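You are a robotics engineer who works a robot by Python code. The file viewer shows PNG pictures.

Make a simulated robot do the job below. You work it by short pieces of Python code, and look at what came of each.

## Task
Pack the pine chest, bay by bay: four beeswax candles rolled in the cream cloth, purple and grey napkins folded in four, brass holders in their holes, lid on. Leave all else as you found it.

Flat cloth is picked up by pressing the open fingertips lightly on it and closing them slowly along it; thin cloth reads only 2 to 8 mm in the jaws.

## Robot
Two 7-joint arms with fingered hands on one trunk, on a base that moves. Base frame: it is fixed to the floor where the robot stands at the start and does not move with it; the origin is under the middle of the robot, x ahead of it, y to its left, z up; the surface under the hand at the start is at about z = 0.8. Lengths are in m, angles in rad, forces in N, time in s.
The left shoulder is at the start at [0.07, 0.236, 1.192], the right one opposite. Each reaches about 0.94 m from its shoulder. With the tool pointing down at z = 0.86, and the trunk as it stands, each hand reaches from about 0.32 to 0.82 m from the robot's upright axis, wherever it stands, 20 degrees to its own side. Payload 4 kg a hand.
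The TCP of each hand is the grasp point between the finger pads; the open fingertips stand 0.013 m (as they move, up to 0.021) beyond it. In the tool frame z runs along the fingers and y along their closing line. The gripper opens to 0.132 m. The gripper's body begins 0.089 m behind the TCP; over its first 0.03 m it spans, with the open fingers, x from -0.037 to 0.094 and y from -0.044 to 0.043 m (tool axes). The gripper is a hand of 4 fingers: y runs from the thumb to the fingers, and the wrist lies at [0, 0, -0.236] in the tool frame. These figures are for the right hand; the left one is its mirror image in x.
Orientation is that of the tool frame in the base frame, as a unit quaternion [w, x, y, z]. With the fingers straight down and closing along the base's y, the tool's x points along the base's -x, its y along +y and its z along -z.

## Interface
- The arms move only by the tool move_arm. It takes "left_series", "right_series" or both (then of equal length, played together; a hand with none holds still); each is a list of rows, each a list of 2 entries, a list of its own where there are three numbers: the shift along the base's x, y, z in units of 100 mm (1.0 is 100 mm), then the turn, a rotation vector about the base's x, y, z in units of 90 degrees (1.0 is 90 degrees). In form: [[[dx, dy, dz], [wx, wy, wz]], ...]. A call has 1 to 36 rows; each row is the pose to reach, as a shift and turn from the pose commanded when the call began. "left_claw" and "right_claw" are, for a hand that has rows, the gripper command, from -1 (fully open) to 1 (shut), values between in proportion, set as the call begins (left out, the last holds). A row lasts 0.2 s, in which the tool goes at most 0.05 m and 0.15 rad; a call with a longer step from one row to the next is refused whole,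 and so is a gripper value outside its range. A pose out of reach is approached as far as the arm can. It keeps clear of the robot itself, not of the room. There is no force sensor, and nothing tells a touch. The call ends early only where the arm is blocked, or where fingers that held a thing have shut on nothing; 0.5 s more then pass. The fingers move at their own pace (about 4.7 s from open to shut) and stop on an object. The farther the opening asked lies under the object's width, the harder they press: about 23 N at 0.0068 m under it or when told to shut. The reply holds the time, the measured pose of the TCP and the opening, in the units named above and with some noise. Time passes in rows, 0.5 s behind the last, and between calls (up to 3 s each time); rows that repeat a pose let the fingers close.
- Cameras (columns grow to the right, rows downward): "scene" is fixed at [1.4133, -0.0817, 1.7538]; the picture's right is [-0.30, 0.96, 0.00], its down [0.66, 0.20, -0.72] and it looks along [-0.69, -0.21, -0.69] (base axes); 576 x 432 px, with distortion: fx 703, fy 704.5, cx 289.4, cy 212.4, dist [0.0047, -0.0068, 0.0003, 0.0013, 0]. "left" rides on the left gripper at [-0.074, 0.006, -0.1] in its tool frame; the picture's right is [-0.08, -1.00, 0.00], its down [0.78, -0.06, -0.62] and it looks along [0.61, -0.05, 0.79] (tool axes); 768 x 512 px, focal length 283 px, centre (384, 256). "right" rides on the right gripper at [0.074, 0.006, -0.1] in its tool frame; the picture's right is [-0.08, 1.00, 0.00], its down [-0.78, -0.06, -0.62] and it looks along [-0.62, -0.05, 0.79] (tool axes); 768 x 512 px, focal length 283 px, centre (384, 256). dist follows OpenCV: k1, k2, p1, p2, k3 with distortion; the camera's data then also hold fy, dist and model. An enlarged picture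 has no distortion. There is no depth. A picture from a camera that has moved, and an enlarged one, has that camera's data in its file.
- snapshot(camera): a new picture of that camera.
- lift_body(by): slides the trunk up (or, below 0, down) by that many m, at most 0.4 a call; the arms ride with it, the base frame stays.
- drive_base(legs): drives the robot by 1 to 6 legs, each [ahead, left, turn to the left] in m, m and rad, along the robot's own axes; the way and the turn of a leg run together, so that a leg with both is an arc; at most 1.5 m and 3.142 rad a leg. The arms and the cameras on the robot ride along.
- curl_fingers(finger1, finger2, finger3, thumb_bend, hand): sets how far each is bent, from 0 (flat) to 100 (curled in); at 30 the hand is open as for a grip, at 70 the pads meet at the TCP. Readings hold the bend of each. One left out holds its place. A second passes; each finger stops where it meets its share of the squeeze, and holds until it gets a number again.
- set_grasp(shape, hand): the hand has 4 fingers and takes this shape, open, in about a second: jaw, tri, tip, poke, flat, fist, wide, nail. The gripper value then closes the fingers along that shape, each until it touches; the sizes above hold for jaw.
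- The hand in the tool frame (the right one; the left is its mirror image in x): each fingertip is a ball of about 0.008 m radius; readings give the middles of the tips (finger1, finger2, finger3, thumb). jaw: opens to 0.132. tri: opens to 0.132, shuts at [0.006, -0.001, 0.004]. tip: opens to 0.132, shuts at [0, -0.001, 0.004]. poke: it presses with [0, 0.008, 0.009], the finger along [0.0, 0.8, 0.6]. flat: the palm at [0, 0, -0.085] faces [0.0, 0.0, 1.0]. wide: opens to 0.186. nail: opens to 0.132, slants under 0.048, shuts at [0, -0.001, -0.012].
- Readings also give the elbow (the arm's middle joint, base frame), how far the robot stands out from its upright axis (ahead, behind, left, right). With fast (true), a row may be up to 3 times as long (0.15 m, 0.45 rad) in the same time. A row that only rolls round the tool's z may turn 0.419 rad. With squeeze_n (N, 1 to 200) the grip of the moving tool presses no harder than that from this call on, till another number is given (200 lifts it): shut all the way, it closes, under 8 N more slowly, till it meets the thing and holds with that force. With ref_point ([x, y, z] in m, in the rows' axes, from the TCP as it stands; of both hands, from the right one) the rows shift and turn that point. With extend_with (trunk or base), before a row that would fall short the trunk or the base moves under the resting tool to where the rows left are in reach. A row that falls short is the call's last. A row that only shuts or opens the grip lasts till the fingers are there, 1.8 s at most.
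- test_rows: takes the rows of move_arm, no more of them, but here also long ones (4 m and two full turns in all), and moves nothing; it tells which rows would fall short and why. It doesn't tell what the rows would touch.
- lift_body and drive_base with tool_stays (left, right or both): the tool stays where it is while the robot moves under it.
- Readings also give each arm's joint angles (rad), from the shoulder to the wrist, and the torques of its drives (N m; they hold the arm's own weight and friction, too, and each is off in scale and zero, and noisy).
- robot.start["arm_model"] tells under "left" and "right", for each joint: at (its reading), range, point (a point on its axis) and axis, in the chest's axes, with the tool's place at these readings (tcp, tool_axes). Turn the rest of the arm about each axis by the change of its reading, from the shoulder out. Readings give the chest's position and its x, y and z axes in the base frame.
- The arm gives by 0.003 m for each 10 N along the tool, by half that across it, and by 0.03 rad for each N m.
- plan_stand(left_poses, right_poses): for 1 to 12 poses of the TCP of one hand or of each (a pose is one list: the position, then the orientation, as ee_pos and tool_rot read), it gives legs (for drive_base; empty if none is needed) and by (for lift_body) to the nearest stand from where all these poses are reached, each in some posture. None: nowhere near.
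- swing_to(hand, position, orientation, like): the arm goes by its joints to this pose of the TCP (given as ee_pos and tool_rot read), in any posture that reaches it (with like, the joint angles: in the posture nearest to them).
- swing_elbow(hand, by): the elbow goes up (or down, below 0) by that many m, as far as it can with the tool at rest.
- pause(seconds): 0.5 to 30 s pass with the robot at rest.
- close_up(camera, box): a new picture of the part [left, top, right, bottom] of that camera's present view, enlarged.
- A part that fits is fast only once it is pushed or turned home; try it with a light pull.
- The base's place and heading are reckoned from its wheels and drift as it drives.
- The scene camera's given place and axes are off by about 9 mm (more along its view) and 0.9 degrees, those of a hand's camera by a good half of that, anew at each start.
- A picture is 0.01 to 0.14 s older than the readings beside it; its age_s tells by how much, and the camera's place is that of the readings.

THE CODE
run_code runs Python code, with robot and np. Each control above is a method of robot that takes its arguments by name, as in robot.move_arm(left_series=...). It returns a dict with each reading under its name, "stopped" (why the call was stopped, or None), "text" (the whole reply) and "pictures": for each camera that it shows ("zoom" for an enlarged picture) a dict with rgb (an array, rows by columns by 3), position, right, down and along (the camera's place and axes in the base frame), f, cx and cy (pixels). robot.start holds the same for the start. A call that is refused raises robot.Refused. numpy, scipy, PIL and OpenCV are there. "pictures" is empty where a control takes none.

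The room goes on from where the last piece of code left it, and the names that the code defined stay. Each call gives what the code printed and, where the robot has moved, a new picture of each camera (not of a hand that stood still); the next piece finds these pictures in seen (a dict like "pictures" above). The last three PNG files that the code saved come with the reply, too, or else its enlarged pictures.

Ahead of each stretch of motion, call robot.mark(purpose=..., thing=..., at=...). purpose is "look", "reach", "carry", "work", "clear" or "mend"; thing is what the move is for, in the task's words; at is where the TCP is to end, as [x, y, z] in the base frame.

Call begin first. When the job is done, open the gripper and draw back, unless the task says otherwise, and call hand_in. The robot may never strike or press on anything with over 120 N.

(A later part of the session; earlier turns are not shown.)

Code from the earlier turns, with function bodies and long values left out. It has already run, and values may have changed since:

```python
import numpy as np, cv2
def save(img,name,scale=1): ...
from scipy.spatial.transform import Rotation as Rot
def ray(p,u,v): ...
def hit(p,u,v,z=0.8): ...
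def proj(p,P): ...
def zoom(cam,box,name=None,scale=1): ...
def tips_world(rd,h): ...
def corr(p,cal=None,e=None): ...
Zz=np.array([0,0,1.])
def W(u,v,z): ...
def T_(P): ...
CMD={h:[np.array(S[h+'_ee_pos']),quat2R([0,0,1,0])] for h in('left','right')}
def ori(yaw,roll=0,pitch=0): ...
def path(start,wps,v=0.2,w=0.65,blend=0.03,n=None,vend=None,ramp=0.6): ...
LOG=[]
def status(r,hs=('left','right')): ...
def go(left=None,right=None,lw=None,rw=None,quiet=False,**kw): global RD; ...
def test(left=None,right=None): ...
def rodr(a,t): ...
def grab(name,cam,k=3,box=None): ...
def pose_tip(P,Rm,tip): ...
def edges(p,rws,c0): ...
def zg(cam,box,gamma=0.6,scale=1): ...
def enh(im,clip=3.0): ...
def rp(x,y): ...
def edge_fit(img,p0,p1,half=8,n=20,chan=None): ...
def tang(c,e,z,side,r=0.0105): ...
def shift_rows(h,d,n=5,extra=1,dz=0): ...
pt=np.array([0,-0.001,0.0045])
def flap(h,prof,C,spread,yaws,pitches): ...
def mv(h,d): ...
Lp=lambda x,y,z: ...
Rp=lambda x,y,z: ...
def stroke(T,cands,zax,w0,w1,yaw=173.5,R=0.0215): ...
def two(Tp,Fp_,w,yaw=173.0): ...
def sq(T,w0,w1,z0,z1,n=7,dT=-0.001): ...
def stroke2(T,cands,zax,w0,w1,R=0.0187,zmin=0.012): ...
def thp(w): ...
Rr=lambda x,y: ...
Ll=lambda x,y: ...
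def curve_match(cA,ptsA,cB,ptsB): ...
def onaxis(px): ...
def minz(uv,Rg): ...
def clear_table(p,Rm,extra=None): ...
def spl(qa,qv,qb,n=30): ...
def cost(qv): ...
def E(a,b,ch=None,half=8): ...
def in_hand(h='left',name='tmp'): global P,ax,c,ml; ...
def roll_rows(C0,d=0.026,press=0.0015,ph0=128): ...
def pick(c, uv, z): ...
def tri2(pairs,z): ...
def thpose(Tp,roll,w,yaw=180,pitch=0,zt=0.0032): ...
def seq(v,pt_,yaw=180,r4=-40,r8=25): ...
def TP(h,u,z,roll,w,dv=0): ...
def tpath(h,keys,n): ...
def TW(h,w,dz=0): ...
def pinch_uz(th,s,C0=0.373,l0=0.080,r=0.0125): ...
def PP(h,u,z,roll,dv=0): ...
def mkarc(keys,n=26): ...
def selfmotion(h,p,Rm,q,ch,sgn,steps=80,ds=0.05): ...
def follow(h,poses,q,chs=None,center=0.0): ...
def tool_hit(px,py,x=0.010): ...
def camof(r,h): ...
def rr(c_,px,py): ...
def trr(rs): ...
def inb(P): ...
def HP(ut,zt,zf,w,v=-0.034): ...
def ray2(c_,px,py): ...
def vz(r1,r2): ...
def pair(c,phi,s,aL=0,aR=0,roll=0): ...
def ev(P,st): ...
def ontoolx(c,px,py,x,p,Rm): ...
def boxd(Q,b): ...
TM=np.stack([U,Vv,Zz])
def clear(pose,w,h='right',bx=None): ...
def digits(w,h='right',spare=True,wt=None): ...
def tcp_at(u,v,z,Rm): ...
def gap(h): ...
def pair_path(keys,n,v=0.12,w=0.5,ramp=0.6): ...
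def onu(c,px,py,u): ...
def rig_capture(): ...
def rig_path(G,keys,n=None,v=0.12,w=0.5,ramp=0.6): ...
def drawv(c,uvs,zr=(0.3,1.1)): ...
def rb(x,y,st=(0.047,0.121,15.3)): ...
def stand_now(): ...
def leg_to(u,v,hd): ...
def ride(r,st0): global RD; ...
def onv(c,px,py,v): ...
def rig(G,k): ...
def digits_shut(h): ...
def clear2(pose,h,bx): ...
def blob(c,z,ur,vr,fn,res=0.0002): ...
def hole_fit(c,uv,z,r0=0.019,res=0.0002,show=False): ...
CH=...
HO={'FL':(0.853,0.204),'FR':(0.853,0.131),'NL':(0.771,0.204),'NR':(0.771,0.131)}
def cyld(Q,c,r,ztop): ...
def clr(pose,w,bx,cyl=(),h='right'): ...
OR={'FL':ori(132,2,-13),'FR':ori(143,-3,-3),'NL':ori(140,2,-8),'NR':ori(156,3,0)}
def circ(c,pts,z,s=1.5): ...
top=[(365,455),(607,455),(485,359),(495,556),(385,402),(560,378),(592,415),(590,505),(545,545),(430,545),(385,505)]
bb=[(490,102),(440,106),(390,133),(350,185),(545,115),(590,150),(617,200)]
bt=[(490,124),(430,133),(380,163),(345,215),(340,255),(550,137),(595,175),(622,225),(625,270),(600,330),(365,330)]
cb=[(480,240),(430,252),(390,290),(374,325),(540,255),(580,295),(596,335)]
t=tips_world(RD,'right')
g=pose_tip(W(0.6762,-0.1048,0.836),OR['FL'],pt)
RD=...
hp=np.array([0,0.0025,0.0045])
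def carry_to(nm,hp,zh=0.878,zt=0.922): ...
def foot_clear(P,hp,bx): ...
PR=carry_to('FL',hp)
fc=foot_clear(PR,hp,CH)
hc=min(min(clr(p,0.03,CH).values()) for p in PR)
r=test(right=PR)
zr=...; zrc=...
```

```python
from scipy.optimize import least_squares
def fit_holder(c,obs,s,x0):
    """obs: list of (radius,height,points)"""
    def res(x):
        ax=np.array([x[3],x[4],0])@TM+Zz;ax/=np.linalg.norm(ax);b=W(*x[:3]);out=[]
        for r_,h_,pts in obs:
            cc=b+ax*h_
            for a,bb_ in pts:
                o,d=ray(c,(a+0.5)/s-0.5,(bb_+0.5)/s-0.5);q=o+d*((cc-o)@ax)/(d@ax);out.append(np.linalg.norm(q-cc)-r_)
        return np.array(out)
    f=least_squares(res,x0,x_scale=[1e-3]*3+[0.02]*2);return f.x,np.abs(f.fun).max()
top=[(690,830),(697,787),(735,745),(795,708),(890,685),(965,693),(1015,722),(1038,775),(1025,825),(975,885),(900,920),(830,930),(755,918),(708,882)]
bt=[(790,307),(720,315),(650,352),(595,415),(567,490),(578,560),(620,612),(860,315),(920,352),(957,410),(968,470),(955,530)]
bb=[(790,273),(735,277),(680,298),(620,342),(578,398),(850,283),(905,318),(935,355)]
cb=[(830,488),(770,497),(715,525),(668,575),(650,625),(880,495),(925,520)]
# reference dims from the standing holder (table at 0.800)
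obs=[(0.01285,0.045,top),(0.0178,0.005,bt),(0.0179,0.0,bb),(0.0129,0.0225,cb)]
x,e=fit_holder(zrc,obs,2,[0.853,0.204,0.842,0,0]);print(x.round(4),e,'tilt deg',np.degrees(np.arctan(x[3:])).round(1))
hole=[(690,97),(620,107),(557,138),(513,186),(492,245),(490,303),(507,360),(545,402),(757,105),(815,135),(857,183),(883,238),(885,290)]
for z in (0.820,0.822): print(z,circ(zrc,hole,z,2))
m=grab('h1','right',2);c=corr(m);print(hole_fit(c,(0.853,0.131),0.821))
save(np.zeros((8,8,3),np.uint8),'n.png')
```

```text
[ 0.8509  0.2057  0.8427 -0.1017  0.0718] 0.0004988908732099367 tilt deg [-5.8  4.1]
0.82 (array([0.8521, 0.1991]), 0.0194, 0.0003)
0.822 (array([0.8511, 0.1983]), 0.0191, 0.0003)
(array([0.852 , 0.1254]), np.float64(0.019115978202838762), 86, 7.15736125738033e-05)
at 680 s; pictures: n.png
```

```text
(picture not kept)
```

```python
def upright(x,target):
    """hand pose that makes the fitted holder vertical with its foot centre at target"""
    ax=np.array([x[3],x[4],0])@TM+Zz;ax/=np.linalg.norm(ax)
    k=np.cross(ax,Zz);Rc=Rot.from_rotvec(k/np.linalg.norm(k)*np.arcsin(np.linalg.norm(k))).as_matrix() if np.linalg.norm(k)>1e-6 else np.eye(3)
    p,Rm=CMD['right'];b=W(*x[:3])
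    return W(*target)+Rc@(p-b),Rc@Rm
def clr2(pose,wf,wt,bx,cyl=()):
    P,Rr=digits(wf,'right',True,wt);Q=(pose[0]+P@pose[1].T)@TM.T
    o={k:round(float((boxd(Q,b)-Rr).min()),4) for k,b in bx.items()}
    for i,(c,r_,zt) in enumerate(cyl): o['c%d'%i]=round(float((cyld(Q,np.array(c),r_,zt)-Rr).min()),4)
    return o
CH.update({'right':((0.634,0.082,0.79),(0.902,0.089,0.868)),'cross':((0.73,0.236,0.79),(0.9,0.2415,0.837)),'ins':((0.73,0.085,0.79),(0.9,0.24,0.822)),'far':((0.893,0.085,0.79),(0.902,0.421,0.868))})
tg=upright(x,(0.8513,0.1985,0.826));fin=upright(x,(0.8513,0.1985,0.8055))
print(clr2(fin,0.040,0.004,CH),clr2(fin,0.044,0.016,CH))
PR=path(CMD['right'],[tg],v=0.03,w=0.15)
r=test(right=PR+[fin])
if 'fall short' not in r['text']:
    go(right=PR);print(gap('right'),RD['right_fingertips'])
    zr=zoom('right',[294,100,474,280]);zr['cam']='right';zrc=corr(zr)
    save((255*(zr['rgb']/255.)**0.65).astype(np.uint8),'a.png',2)
```

```text
{'near': 0.1255, 'far': 0.0004, 'right': 0.0435, 'div': 0.0425, 'cross': 0.016, 'roll': 0.0455, 'ins': 0.0078, 'nap': 0.0191} {'near': 0.1255, 'far': -0.0007, 'right': 0.0435, 'div': 0.0425, 'cross': 0.0148, 'roll': 0.0455, 'ins': 0.0069, 'nap': 0.0191}
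every row is in reach
right fingertips at the last pose, as now bent (base frame): [[0.812, 0.027, 0.867], [0.867, -0.026, 0.84], [0.852, 0.046, 0.877], [0.882, -0.06, 0.839]]
right uvz [0.8583 0.1919 0.8655] err mm [-0.   0.6  0.8] deg [-0.  -0.1  0.1] w 0.1012 bend [1.0, 57.0, 1.0, 70.0] q [ 1.61 -0.09 -2.04  0.57 -1.08  0.52  0.28]
t 682.5 stopped None base [0.1634, 0.0213, -0.104] chest z 1.2124
0.0383 [[0.0228, 0.1019, -0.0114], [-0.0002, 0.0273, 0.0091], [-0.0223, 0.1035, -0.0136], [0.0, -0.0106, 0.0037]]
at 682 s; pictures: scene, right, a.png
```

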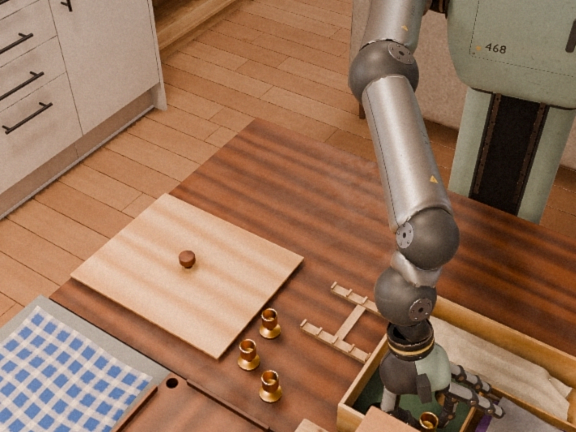

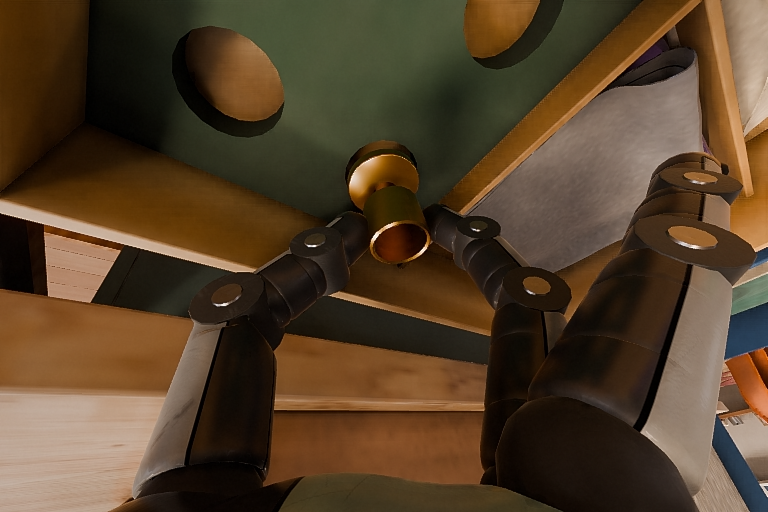

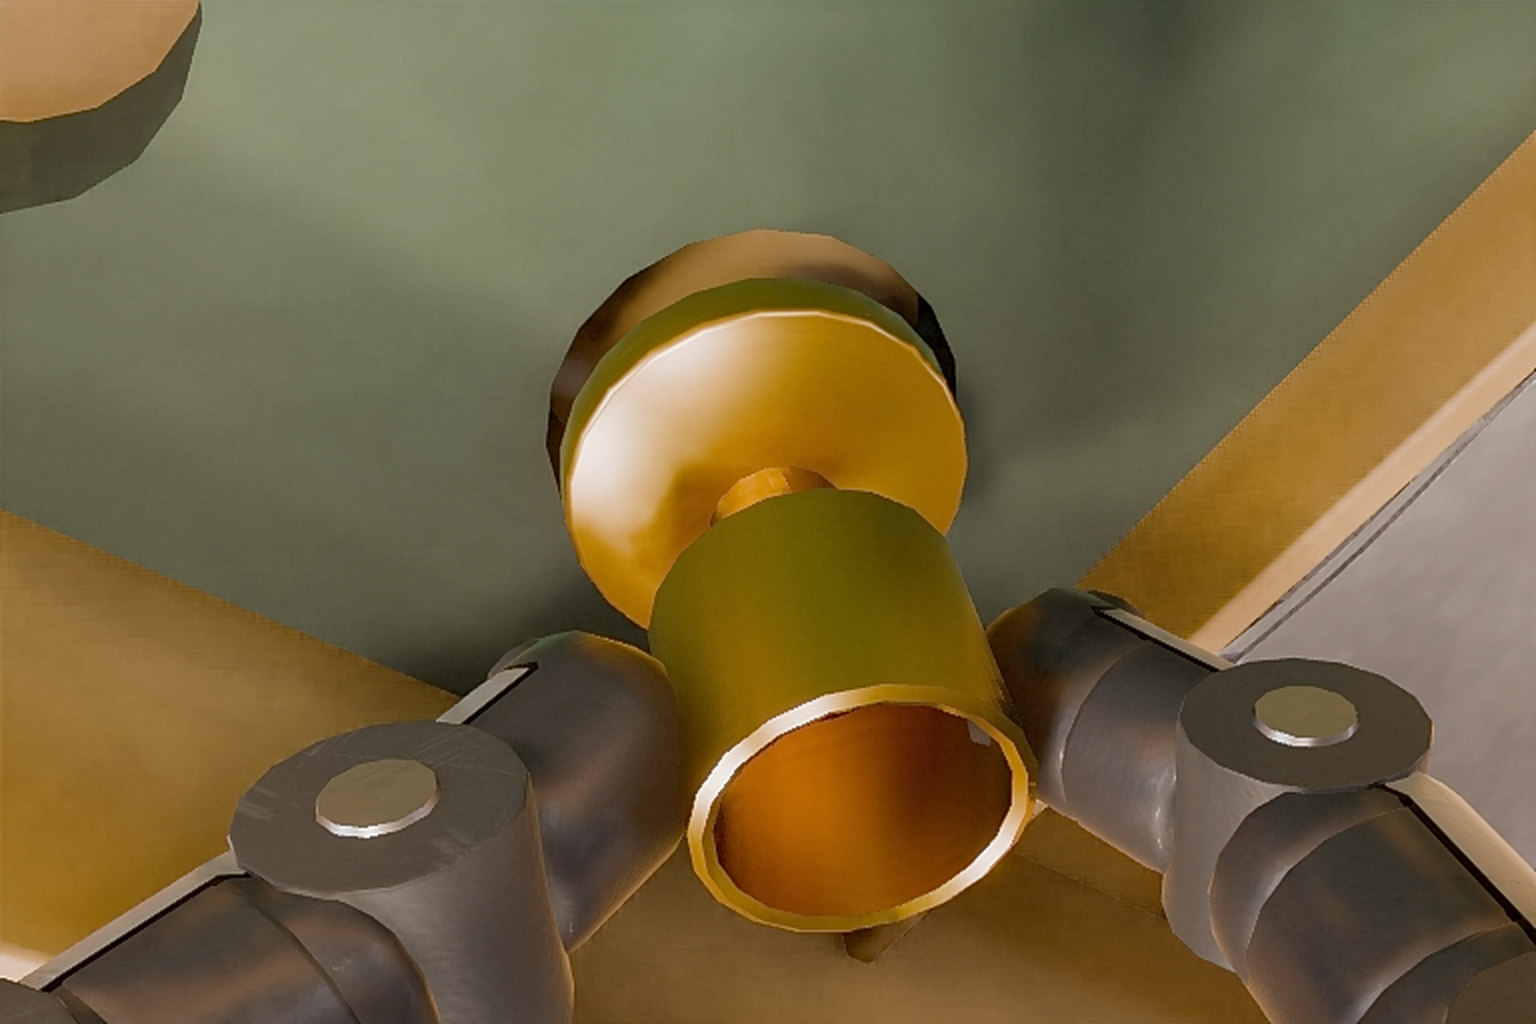

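```python
sh=lambda pts,dx,dy:[(a+dx,b+dy) for a,b in pts]
obs=[(0.01285,0.045,sh(top,0,0)),(0.0178,0.005,sh(bt,-1,4)),(0.0179,0.0,sh(bb,-1,4)),(0.0129,0.0225,sh(cb,-1,1))]
x,e=fit_holder(zrc,obs,2,[0.851,0.198,0.826,0,0]);print(x.round(4),e,'tilt deg',np.degrees(np.arctan(x[3:])).round(1))
hole=[(760,229),(830,237),(885,262),(930,305),(955,365),(695,243),(630,278),(578,330),(552,388),(546,445),(555,480)]
for z in (0.820,0.822,0.824): print(z,circ(zrc,hole,z,2))
save(np.zeros((8,8,3),np.uint8),'n.png')
```

```text
[ 0.8522  0.1992  0.8259 -0.008  -0.0006] 0.0005780838939796092 tilt deg [-0.5 -0. ]
0.82 (array([0.852 , 0.1997]), 0.0193, 0.0001)
0.822 (array([0.8512, 0.1986]), 0.019, 0.0001)
0.824 (array([0.8503, 0.1976]), 0.0187, 0.0001)
at 682 s; pictures: n.png
```

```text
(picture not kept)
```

```python
def about(pose,c,yaw):
    Rz=rodr([0,0,1],np.radians(yaw));return c+Rz@(pose[0]-c),Rz@pose[1]
p,Rm=CMD['right'];d=W(-0.0007,-0.0004,0)
a1=(p+d+W(0,0,-0.002),Rm);a2=(p+d+W(0,0,-0.010),Rm)
cax=W(0.8513,0.1987,0.8)-(np.array(RD['right_ee_pos'])-p)*np.array([1,1,0])
a3=about((p+d+W(0,0,-0.0205),Rm),cax,-8)
print(clr2(a3,0.044,0.016,CH))
PR=path(CMD['right'],[a1,a2,a3],v=0.018,w=0.25,blend=0.002)
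r=test(right=PR)
if 'fall short' not in r['text']:
    go(right=PR);print(gap('right'),RD['right_fingertips'])
    zr=zoom('right',[294,100,474,280]);zr['cam']='right';zrc=corr(zr)
    save((255*(zr['rgb']/255.)**0.65).astype(np.uint8),'a.png',1.5)
```

```text
{'near': 0.1265, 'far': 0.006, 'right': 0.0426, 'div': 0.0483, 'cross': 0.0136, 'roll': 0.0514, 'ins': 0.0069, 'nap': 0.0191}
every row is in reach
right fingertips at the last pose, as now bent (base frame): [[0.821, 0.034, 0.867], [0.869, -0.026, 0.84], [0.864, 0.048, 0.877], [0.879, -0.061, 0.839]]
right uvz [0.8562 0.1906 0.8456] err mm [-0.4  0.5  1.4] deg [-0.   0.1  0.1] w 0.1008 bend [1.0, 57.0, 1.0, 70.0] q [ 1.57 -0.05 -1.96  0.62 -1.08  0.39  0.4 ]
t 684.4 stopped None base [0.1634, 0.0213, -0.104] chest z 1.2124
0.0383 [[0.0228, 0.1019, -0.0114], [-0.0002, 0.0273, 0.0091], [-0.0223, 0.1035, -0.0136], [0.0, -0.0106, 0.0037]]
at 684 s; pictures: scene, right, a.png
```

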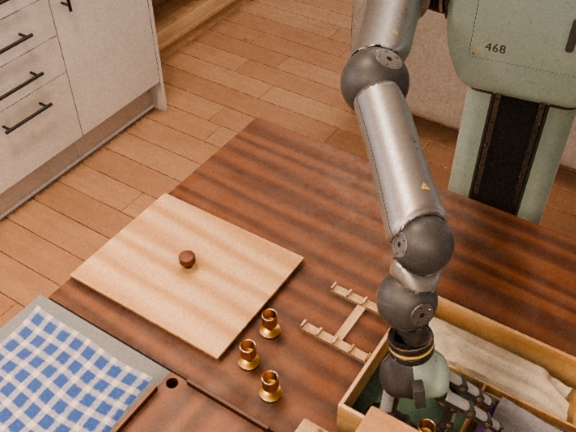

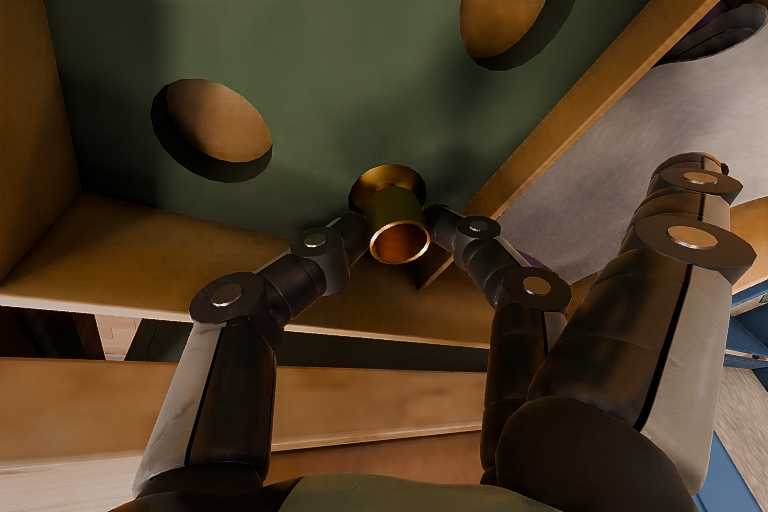

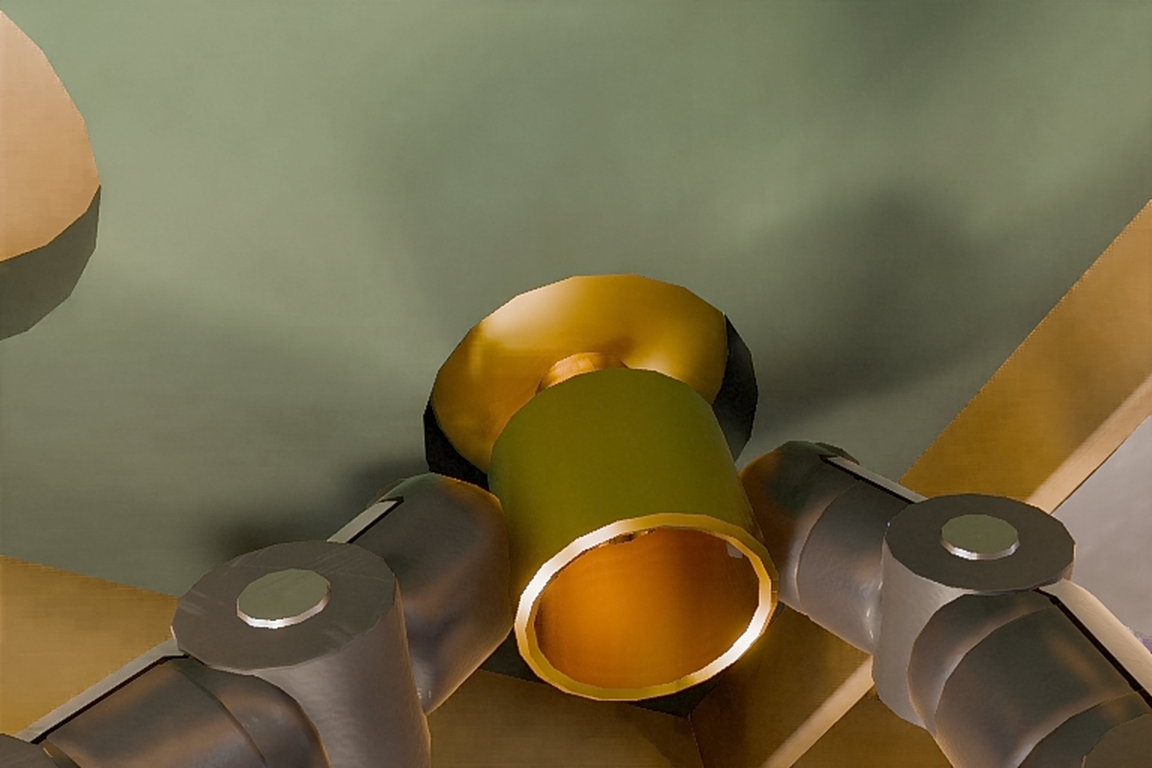

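```python
HP0={2:(0.803,-0.1035),3:(0.873,-0.0975),4:(0.902,-0.0355)}
HO={'FL':(0.8513,0.1987),'FR':(0.8513,0.1255),'NL':(0.7692,0.1987),'NR':(0.7692,0.1255)}
OR['FR']=ori(143,-6,-3)
def fetch(i,Rm,cyl):
    p,R0=CMD['right'];c=T_(p+R0@pt);hov=pose_tip(W(*HP0[i],0.876),Rm,pt)
    d=np.array(HP0[i])-c[:2];d/=np.linalg.norm(d)
    P=path(CMD['right'],[(p+0.032*Zz,R0),pose_tip(W(c[0]+0.025*d[0],c[1]+0.025*d[1],0.902),R0,pt),pose_tip(W(HP0[i][0]-0.04*d[0],HP0[i][1]-0.04*d[1],0.898),Rm,pt),hov],v=0.16,w=0.5,blend=0.015)
    cl=[min(clr(q,0.046,CH).values()) for q in P];print(len(P),np.round(cl[:6],4),min(cl))
    return P,min(cl[1:])
PR,mc=fetch(2,OR['FR'],[])
r=test(right=PR)
if 'fall short' not in r['text'] and mc>0:
    robot.mark(purpose='clear',thing='brass holder',at=[float(x) for x in CMD['right'][0]+0.05*Zz])
    RD=robot.curl_fingers(finger2=53,thumb_bend=64,hand='right');LOG.append(RD);print(RD['right_fingertips'])
    a=zg('right',[294,100,474,280],0.65)
    robot.mark(purpose='reach',thing='brass holder',at=[float(x) for x in W(*HP0[2],0.84)])
    go(right=PR,rw=0.046,squeeze_n=5)
    save(a,'b.png',1)
    zr=zoom('right',[284,80,484,240]);zr['cam']='right';zrc=corr(zr)
    save((255*(zr['rgb']/255.)**0.7).astype(np.uint8),'a.png',1.5)
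```

```text
14 [0.0036 0.0072 0.0149 0.0294 0.0237 0.0246] 0.0036
every row is in reach
right fingertips at the last pose, as now bent (base frame): [[0.661, -0.252, 0.881], [0.727, -0.298, 0.869], [0.697, -0.223, 0.884], [0.748, -0.327, 0.878]]
[[0.0228, 0.1019, -0.0114], [-0.0007, 0.0361, 0.0063], [-0.0223, 0.1035, -0.0136], [-0.0002, -0.0193, 0.0037]]
right uvz [ 0.801  -0.1025  0.8812] err mm [-0.7  0.3  0.8] deg [ 0.1 -0.   0.2] w 0.0448 bend [1.0, 56.0, 1.0, 56.0] q [ 1.83  0.67 -2.06  1.54 -1.21  0.1   0.1 ]
t 689.3 stopped None base [0.1633, 0.0213, -0.104] chest z 1.2133
at 689 s; pictures: scene, right, b.png, a.png
```

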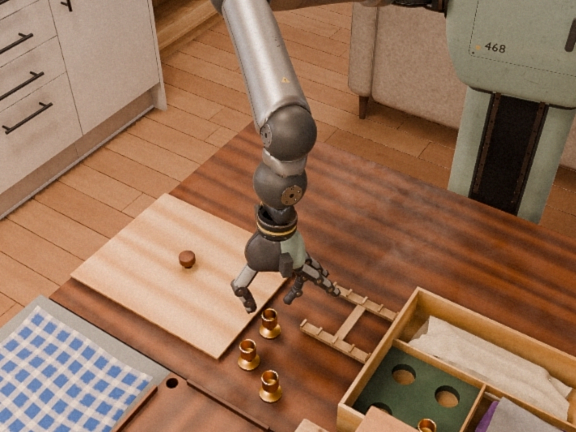

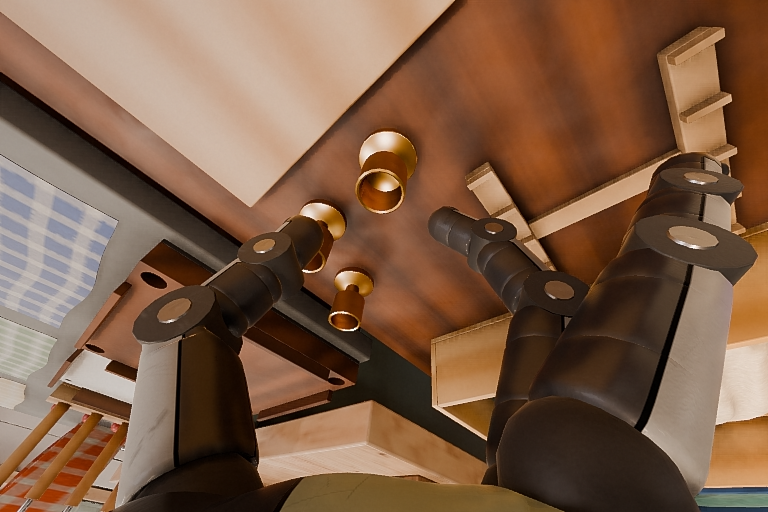

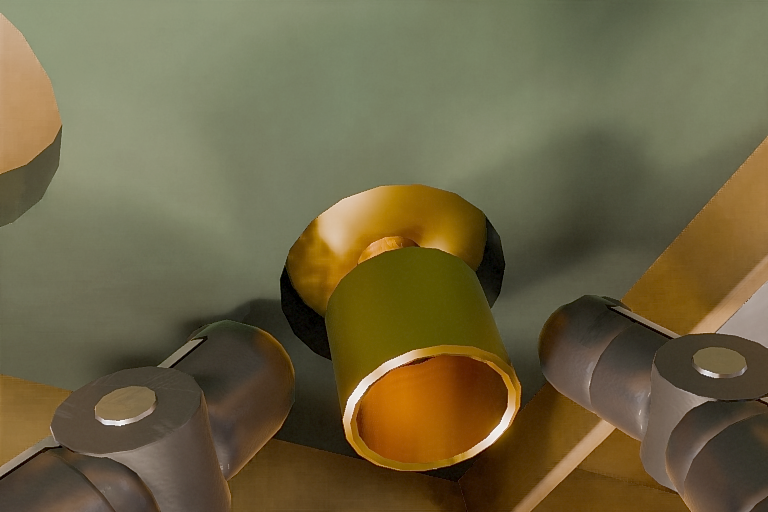

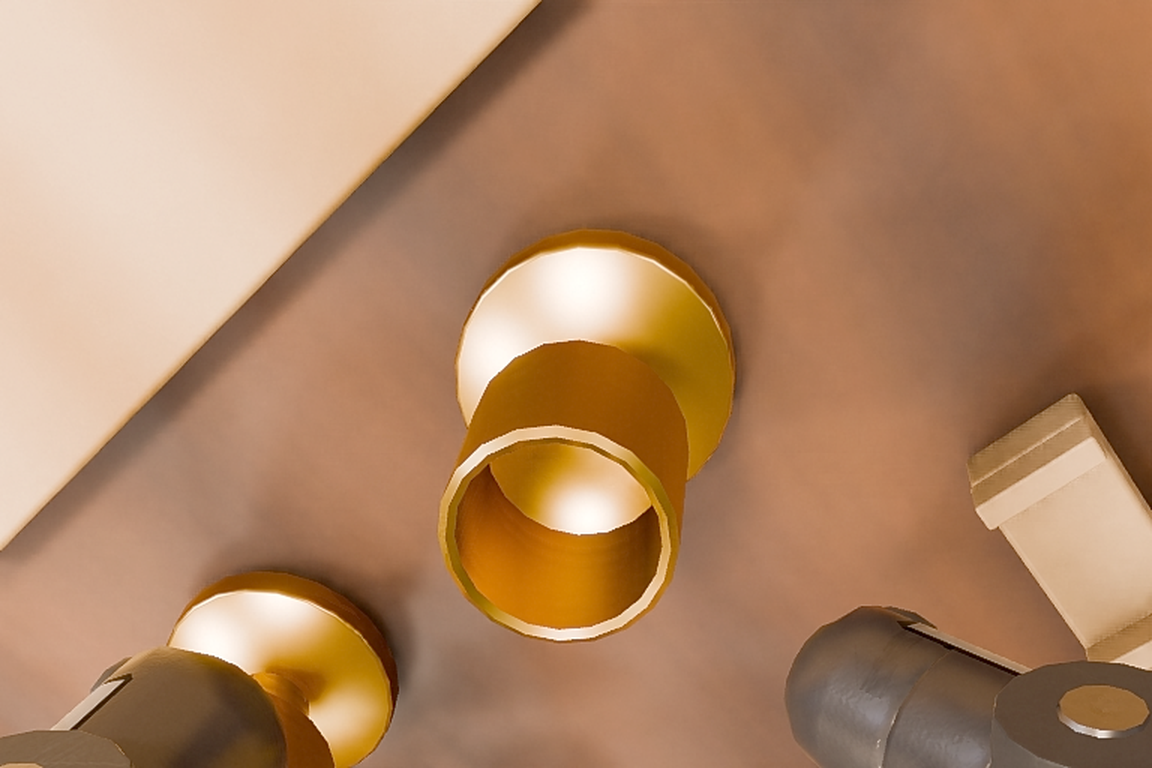

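```python
top=[(438,528),(445,490),(470,453),(515,430),(555,425),(600,433),(645,462),(672,500),(680,545),(668,590),(635,622),(570,642),(520,635),(475,607),(447,568)]
bt=[(585,247),(530,255),(490,285),(463,330),(457,375),(640,255),(690,285),(722,330),(734,380),(722,440)]
ct=circ(zrc,top,0.845);cb_=circ(zrc,bt,0.805);print(ct,cb_)
c2=(ct[0]+cb_[0])/2
OR['FR']=ori(143,-3,-3)
g=pose_tip(W(*c2,0.8365),OR['FR'],pt)
print(clr(g,0.046,{'rack':((0.65,-0.065,0.79),(0.78,0.07,0.818))},[(HP0[3],0.013,0.845),(HP0[4],0.013,0.845)]))
PR=path(CMD['right'],[g],v=0.07,n=6)
r=test(right=PR)
if 'fall short' not in r['text'] and np.linalg.norm(ct[0]-cb_[0])<0.002:
    go(right=PR)
    a=zg('right',[284,120,484,290],0.7)
    RD=robot.curl_fingers(finger2=66,thumb_bend=64,hand='right');LOG.append(RD);status(RD,['right']);print(gap('right'),RD['right_fingertips'])
    save(np.concatenate([a,zg('right',[284,120,484,290],0.7)],1),'a.png')
```

```text
(array([ 0.8015, -0.1051]), 0.0131, 0.0002) (array([ 0.8017, -0.1047]), 0.0181, 0.0003)
{'rack': 0.0186, 'c0': 0.0306, 'c1': 0.0938}
every row is in reach
right fingertips at the last pose, as now bent (base frame): [[0.66, -0.253, 0.847], [0.722, -0.296, 0.834], [0.696, -0.224, 0.85], [0.76, -0.346, 0.839]]
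right uvz [ 0.8005 -0.1039  0.8409] err mm [ 0.1  0.5 -0. ] deg [-0.2  0.2  0.3] w 0.0448 bend [1.0, 56.0, 1.0, 56.0] q [ 1.75  0.66 -2.06  1.46 -1.15  0.12  0.06]
t 690.9 stopped None base [0.1634, 0.0213, -0.104] chest z 1.2133
right uvz [ 0.8007 -0.104   0.8412] err mm [0.2 0.3 0.3] deg [-0.3  0.3  0.1] w 0.1144 bend [1.0, 59.0, 1.0, 62.0] q [ 1.75  0.66 -2.06  1.46 -1.15  0.12  0.06]
t 692.1 stopped None base [0.1634, 0.0213, -0.104] chest z 1.2133
0.0491 [[0.0228, 0.1019, -0.0114], [0.0004, 0.0253, 0.0061], [-0.0223, 0.1035, -0.0136], [0.001, -0.0238, 0.004]]
at 692 s; pictures: scene, right, a.png
```

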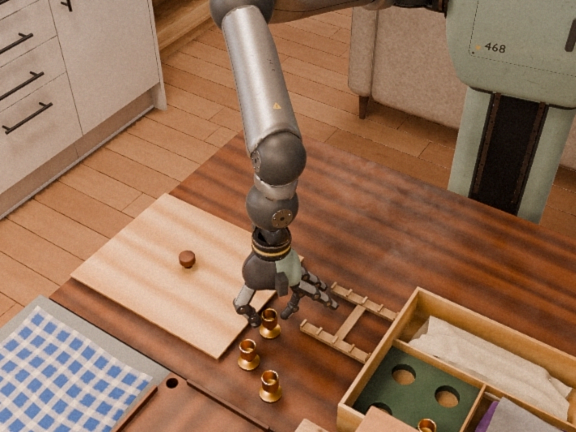

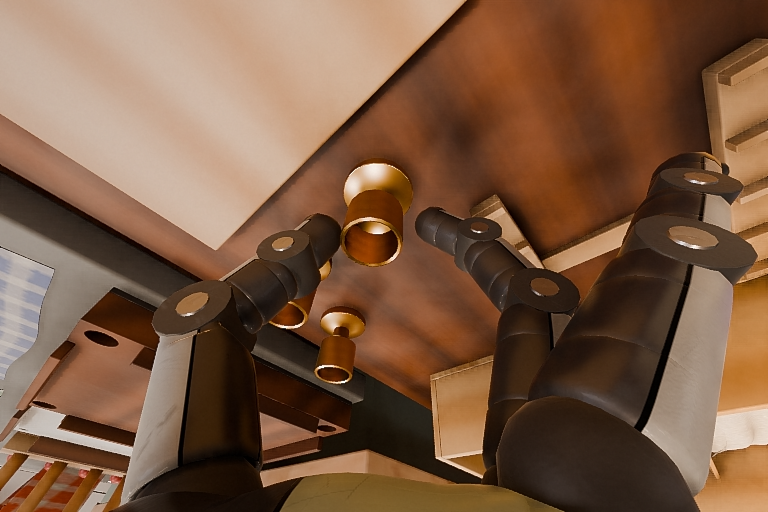

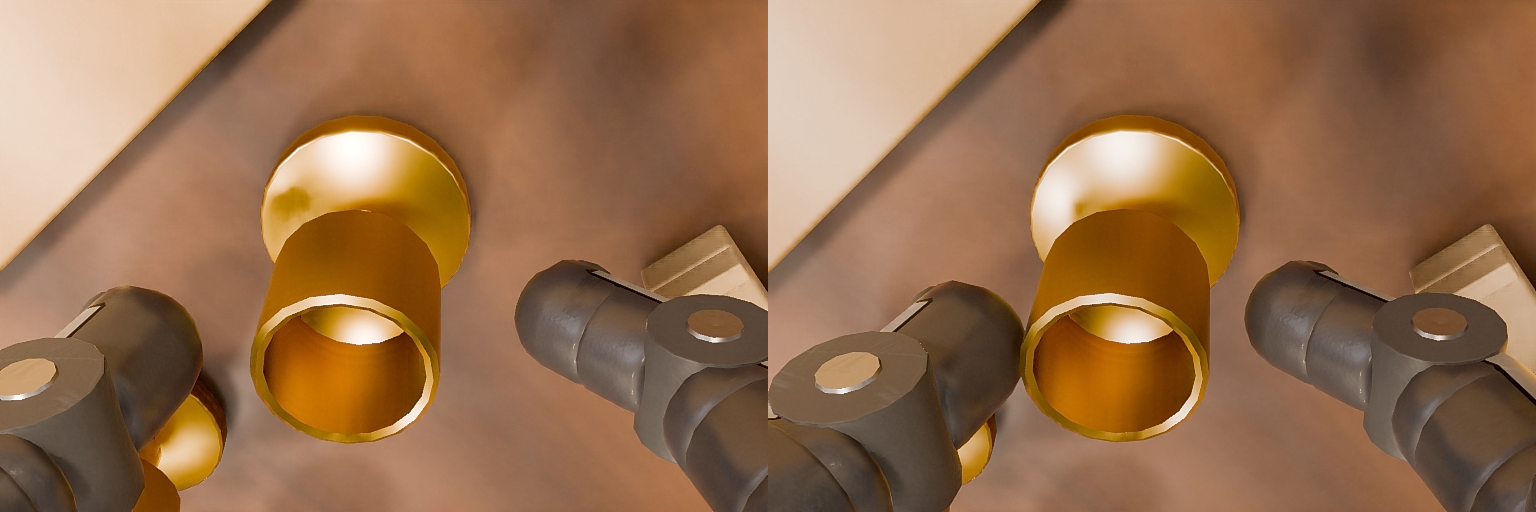

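```python
RD=robot.pause(seconds=1.5);LOG.append(RD);status(RD,['right']);print(gap('right'),RD['right_fingertips'])
save(zg('right',[284,120,484,290],0.7),'a.png',1.2)
```

```text
right uvz [ 0.8005 -0.1039  0.8412] err mm [0.1 0.5 0.3] deg [-0.3  0.3  0.1] w 0.1112 bend [1.0, 62.0, 1.0, 63.0] q [ 1.75  0.66 -2.06  1.46 -1.15  0.12  0.06]
t 693.6 stopped None base [0.1633, 0.0213, -0.104] chest z 1.2133
0.0421 [[0.0228, 0.1019, -0.0114], [-0.0003, 0.021, 0.0059], [-0.0223, 0.1035, -0.0136], [0.0005, -0.021, 0.0032]]
at 694 s; pictures: scene, a.png
```

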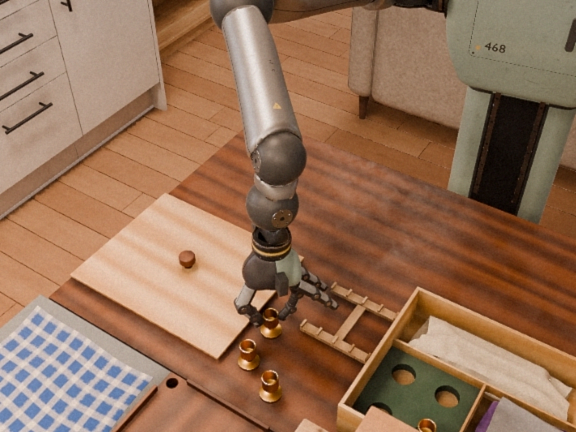

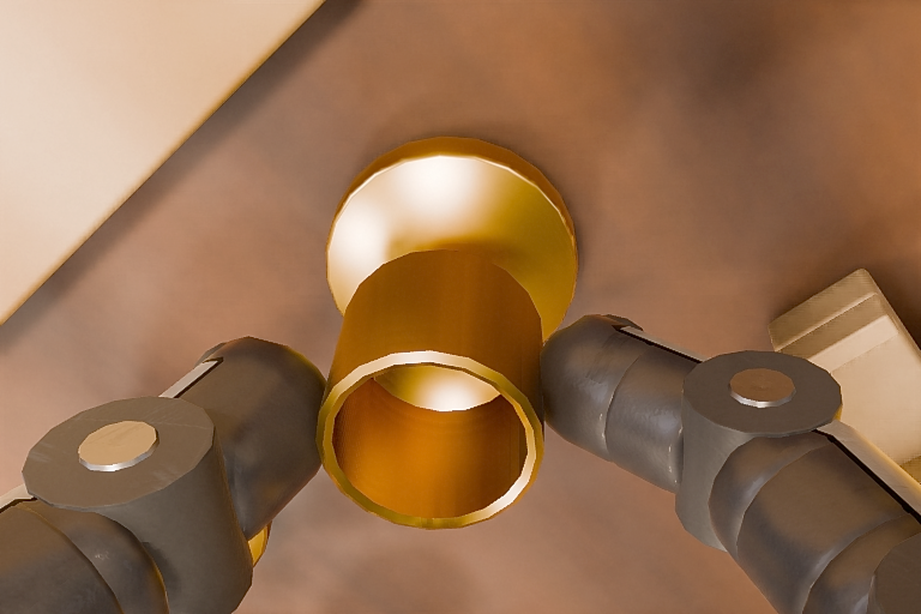

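```python
p,Rm=CMD['right']
robot.mark(purpose='carry',thing='brass holder',at=[float(x) for x in W(*HO['FR'],0.847)])
go(right=[(p,Rm)]*3+path(CMD['right'],[(p+0.008*Zz,Rm)],v=0.02));print(gap('right'),RD['right_fingertips'])
save(zg('right',[284,120,484,290],0.7),'a.png',1.2)
```

```text
right uvz [ 0.8001 -0.1036  0.85  ] err mm [-0.3  0.8  1.1] deg [-0.3  0.3  0.1] w 0.1112 bend [1.0, 62.0, 1.0, 62.0] q [ 1.76  0.66 -2.06  1.47 -1.17  0.13  0.06]
t 695.7 stopped None base [0.1634, 0.0213, -0.104] chest z 1.2133
0.0414 [[0.0228, 0.1019, -0.0114], [-0.0003, 0.0202, 0.0069], [-0.0223, 0.1035, -0.0136], [0.0005, -0.021, 0.0032]]
at 696 s; pictures: scene, right, a.png
```

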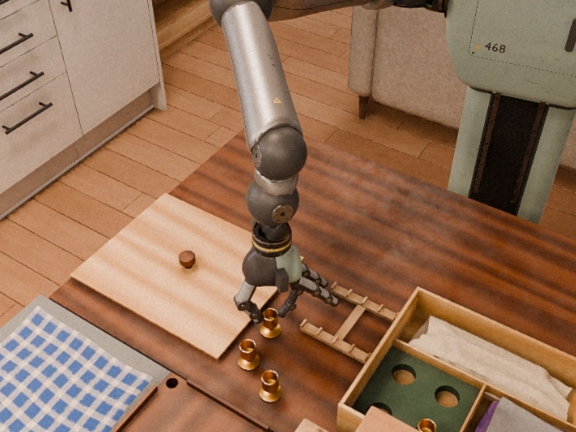

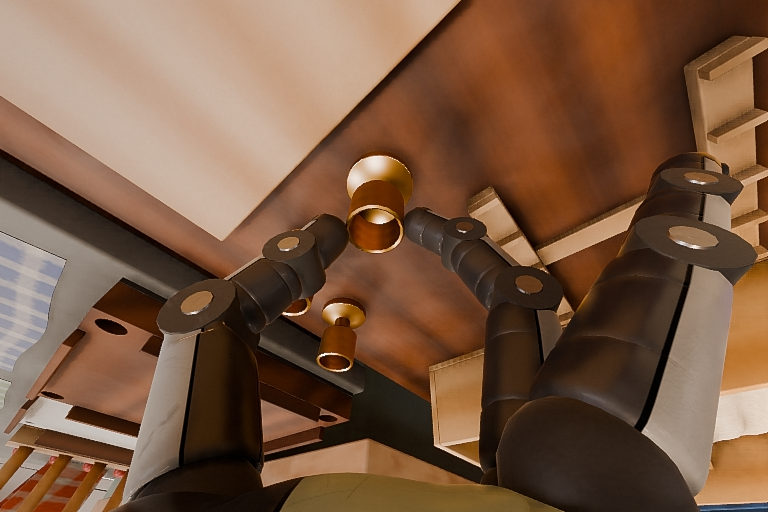

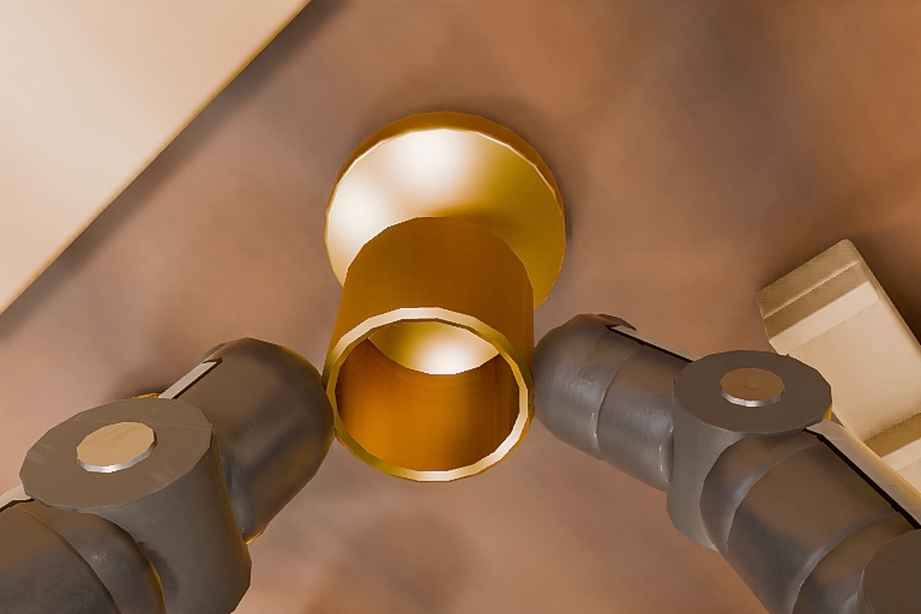

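```python
robot.mark(purpose='mend',thing='brass holder',at=[float(x) for x in g[0]])
g=pose_tip(W(c2[0],c2[1],0.8355),ori(143,-2,-3),pt)
go(right=[tuple(CMD['right'])]+path(CMD['right'],[g],v=0.03),rw=0.034,squeeze_n=9,quiet=True)
go(right=[g]*4,rw=0,squeeze_n=9);print(gap('right'),RD['right_fingertips'])
save(zg('right',[284,120,484,290],0.7),'a.png',1.2)
```

```text
right uvz [ 0.8002 -0.1035  0.8403] err mm [-0.3  0.9  0.3] deg [-0.1 -0.   0.3] w 0.0216 bend [20.0, 64.0, 20.0, 64.0] q [ 1.76  0.65 -2.09  1.45 -1.13  0.15  0.05]
t 699.6 stopped None base [0.1633, 0.0213, -0.104] chest z 1.2129
0.0378 [[0.0224, 0.084, 0.0008], [0.0003, 0.0183, 0.0055], [-0.0233, 0.0838, 0.0012], [0.0, -0.0194, 0.0028]]
at 700 s; pictures: scene, right, a.png
```

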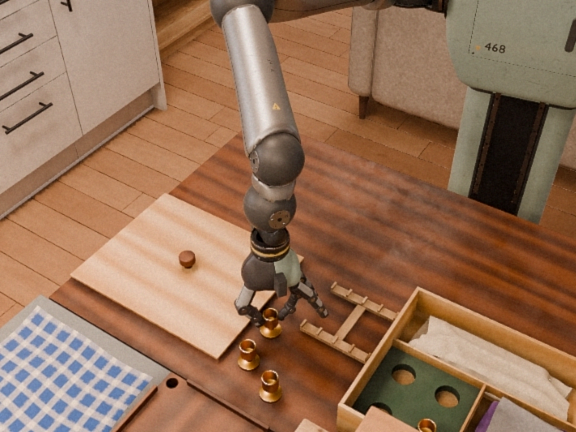

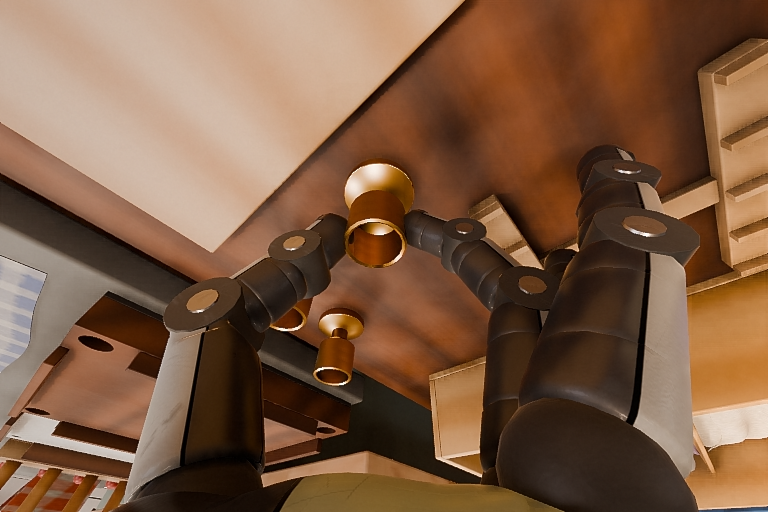

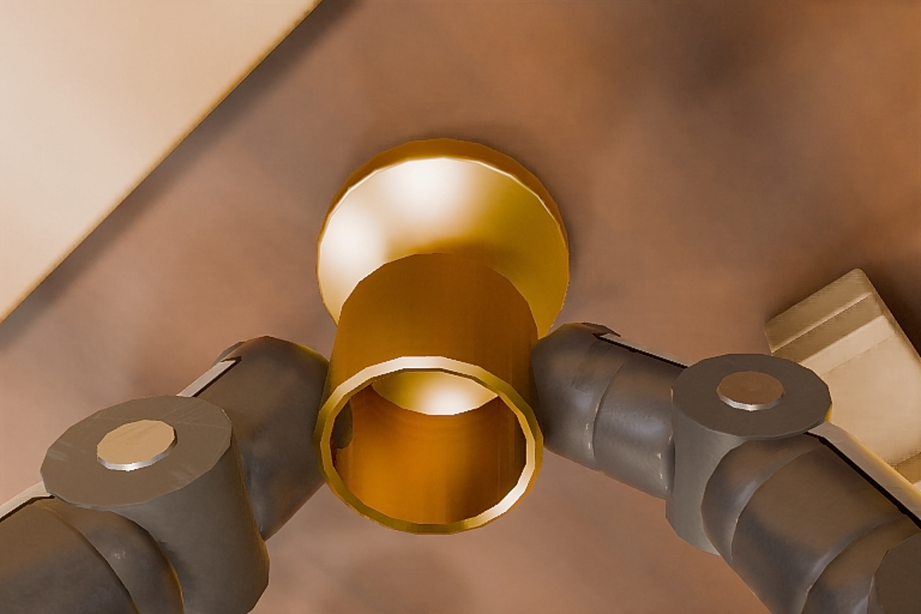

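```python
def digits_hold(w=0.022):
    P,Rr=digits(w,'right',spare=False);P=list(P);Rr=list(Rr)
    for x_ in (-0.023,0.023):
        pts=np.array([(x_,0.078,0.004),(x_,0.075,-0.02),(x_,0.06,-0.05),(x_,0.028,-0.089)])
        for i in range(3):
            for t in np.linspace(0,1,6): P.append(pts[i]*(1-t)+pts[i+1]*t);Rr.append(0.0085)
    return np.array(P),np.array(Rr)
def clr3(pose,bx,cyl=(),w=0.022):
    P,Rr=digits_hold(w);Q=(pose[0]+P@pose[1].T)@TM.T
    o={k:round(float((boxd(Q,b)-Rr).min()),4) for k,b in bx.items()}
    for i,(c,r_,zt) in enumerate(cyl): o['c%d'%i]=round(float((cyld(Q,np.array(c),r_,zt)-Rr).min()),4)
    return o
hp=np.array([0,-0.0005,0.0045]);OR['FR']=ori(143,-2,-3)
PR=carry_to('FR',hp,zh=0.868)
cy=[(HO['FL'],0.013,0.852),(HP0[3],0.013,0.846),(HP0[4],0.013,0.846)]
fc=foot_clear(PR,hp,CH);hc=min(min(clr3(p,CH,cy).values()) for p in PR);print(len(PR),fc,hc,clr3(pose_tip(W(*HO['FR'],0.8415),OR['FR'],hp),CH,cy))
r=test(right=PR)
if 'fall short' not in r['text'] and fc>0.004 and hc>0.003:
    robot.mark(purpose='carry',thing='brass holder',at=[float(x) for x in W(*HO['FR'],0.846)])
    go(right=PR);print(gap('right'),RD['right_fingertips'])
    zr=zoom('right',[294,110,474,290]);zr['cam']='right';zrc=corr(zr)
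    save((255*(zr['rgb']/255.)**0.65).astype(np.uint8),'a.png',2)
```

```text
16 0.009 0.0147 {'near': 0.1263, 'far': 0.0056, 'right': 0.0047, 'div': 0.0333, 'cross': 0.0366, 'roll': 0.0364, 'ins': 0.0076, 'nap': 0.0504, 'c0': 0.0278, 'c1': 0.1611, 'c2': 0.1166}
every row is in reach
right fingertips at the last pose, as now bent (base frame): [[0.783, -0.06, 0.868], [0.841, -0.099, 0.867], [0.82, -0.032, 0.87], [0.864, -0.128, 0.87]]
right uvz [0.8506 0.1258 0.8724] err mm [-0.1  0.1 -0.1] deg [-0.  -0.1  0.1] w 0.0216 bend [25.0, 64.0, 27.0, 64.0] q [ 1.68 -0.06 -2.12  0.68 -1.23  0.45  0.06]
t 703.8 stopped None base [0.1634, 0.0213, -0.104] chest z 1.213
0.0378 [[0.023, 0.0786, 0.0034], [0.0003, 0.0183, 0.0055], [-0.0223, 0.078, 0.0039], [0.0, -0.0194, 0.0028]]
at 704 s; pictures: scene, right, a.png
```

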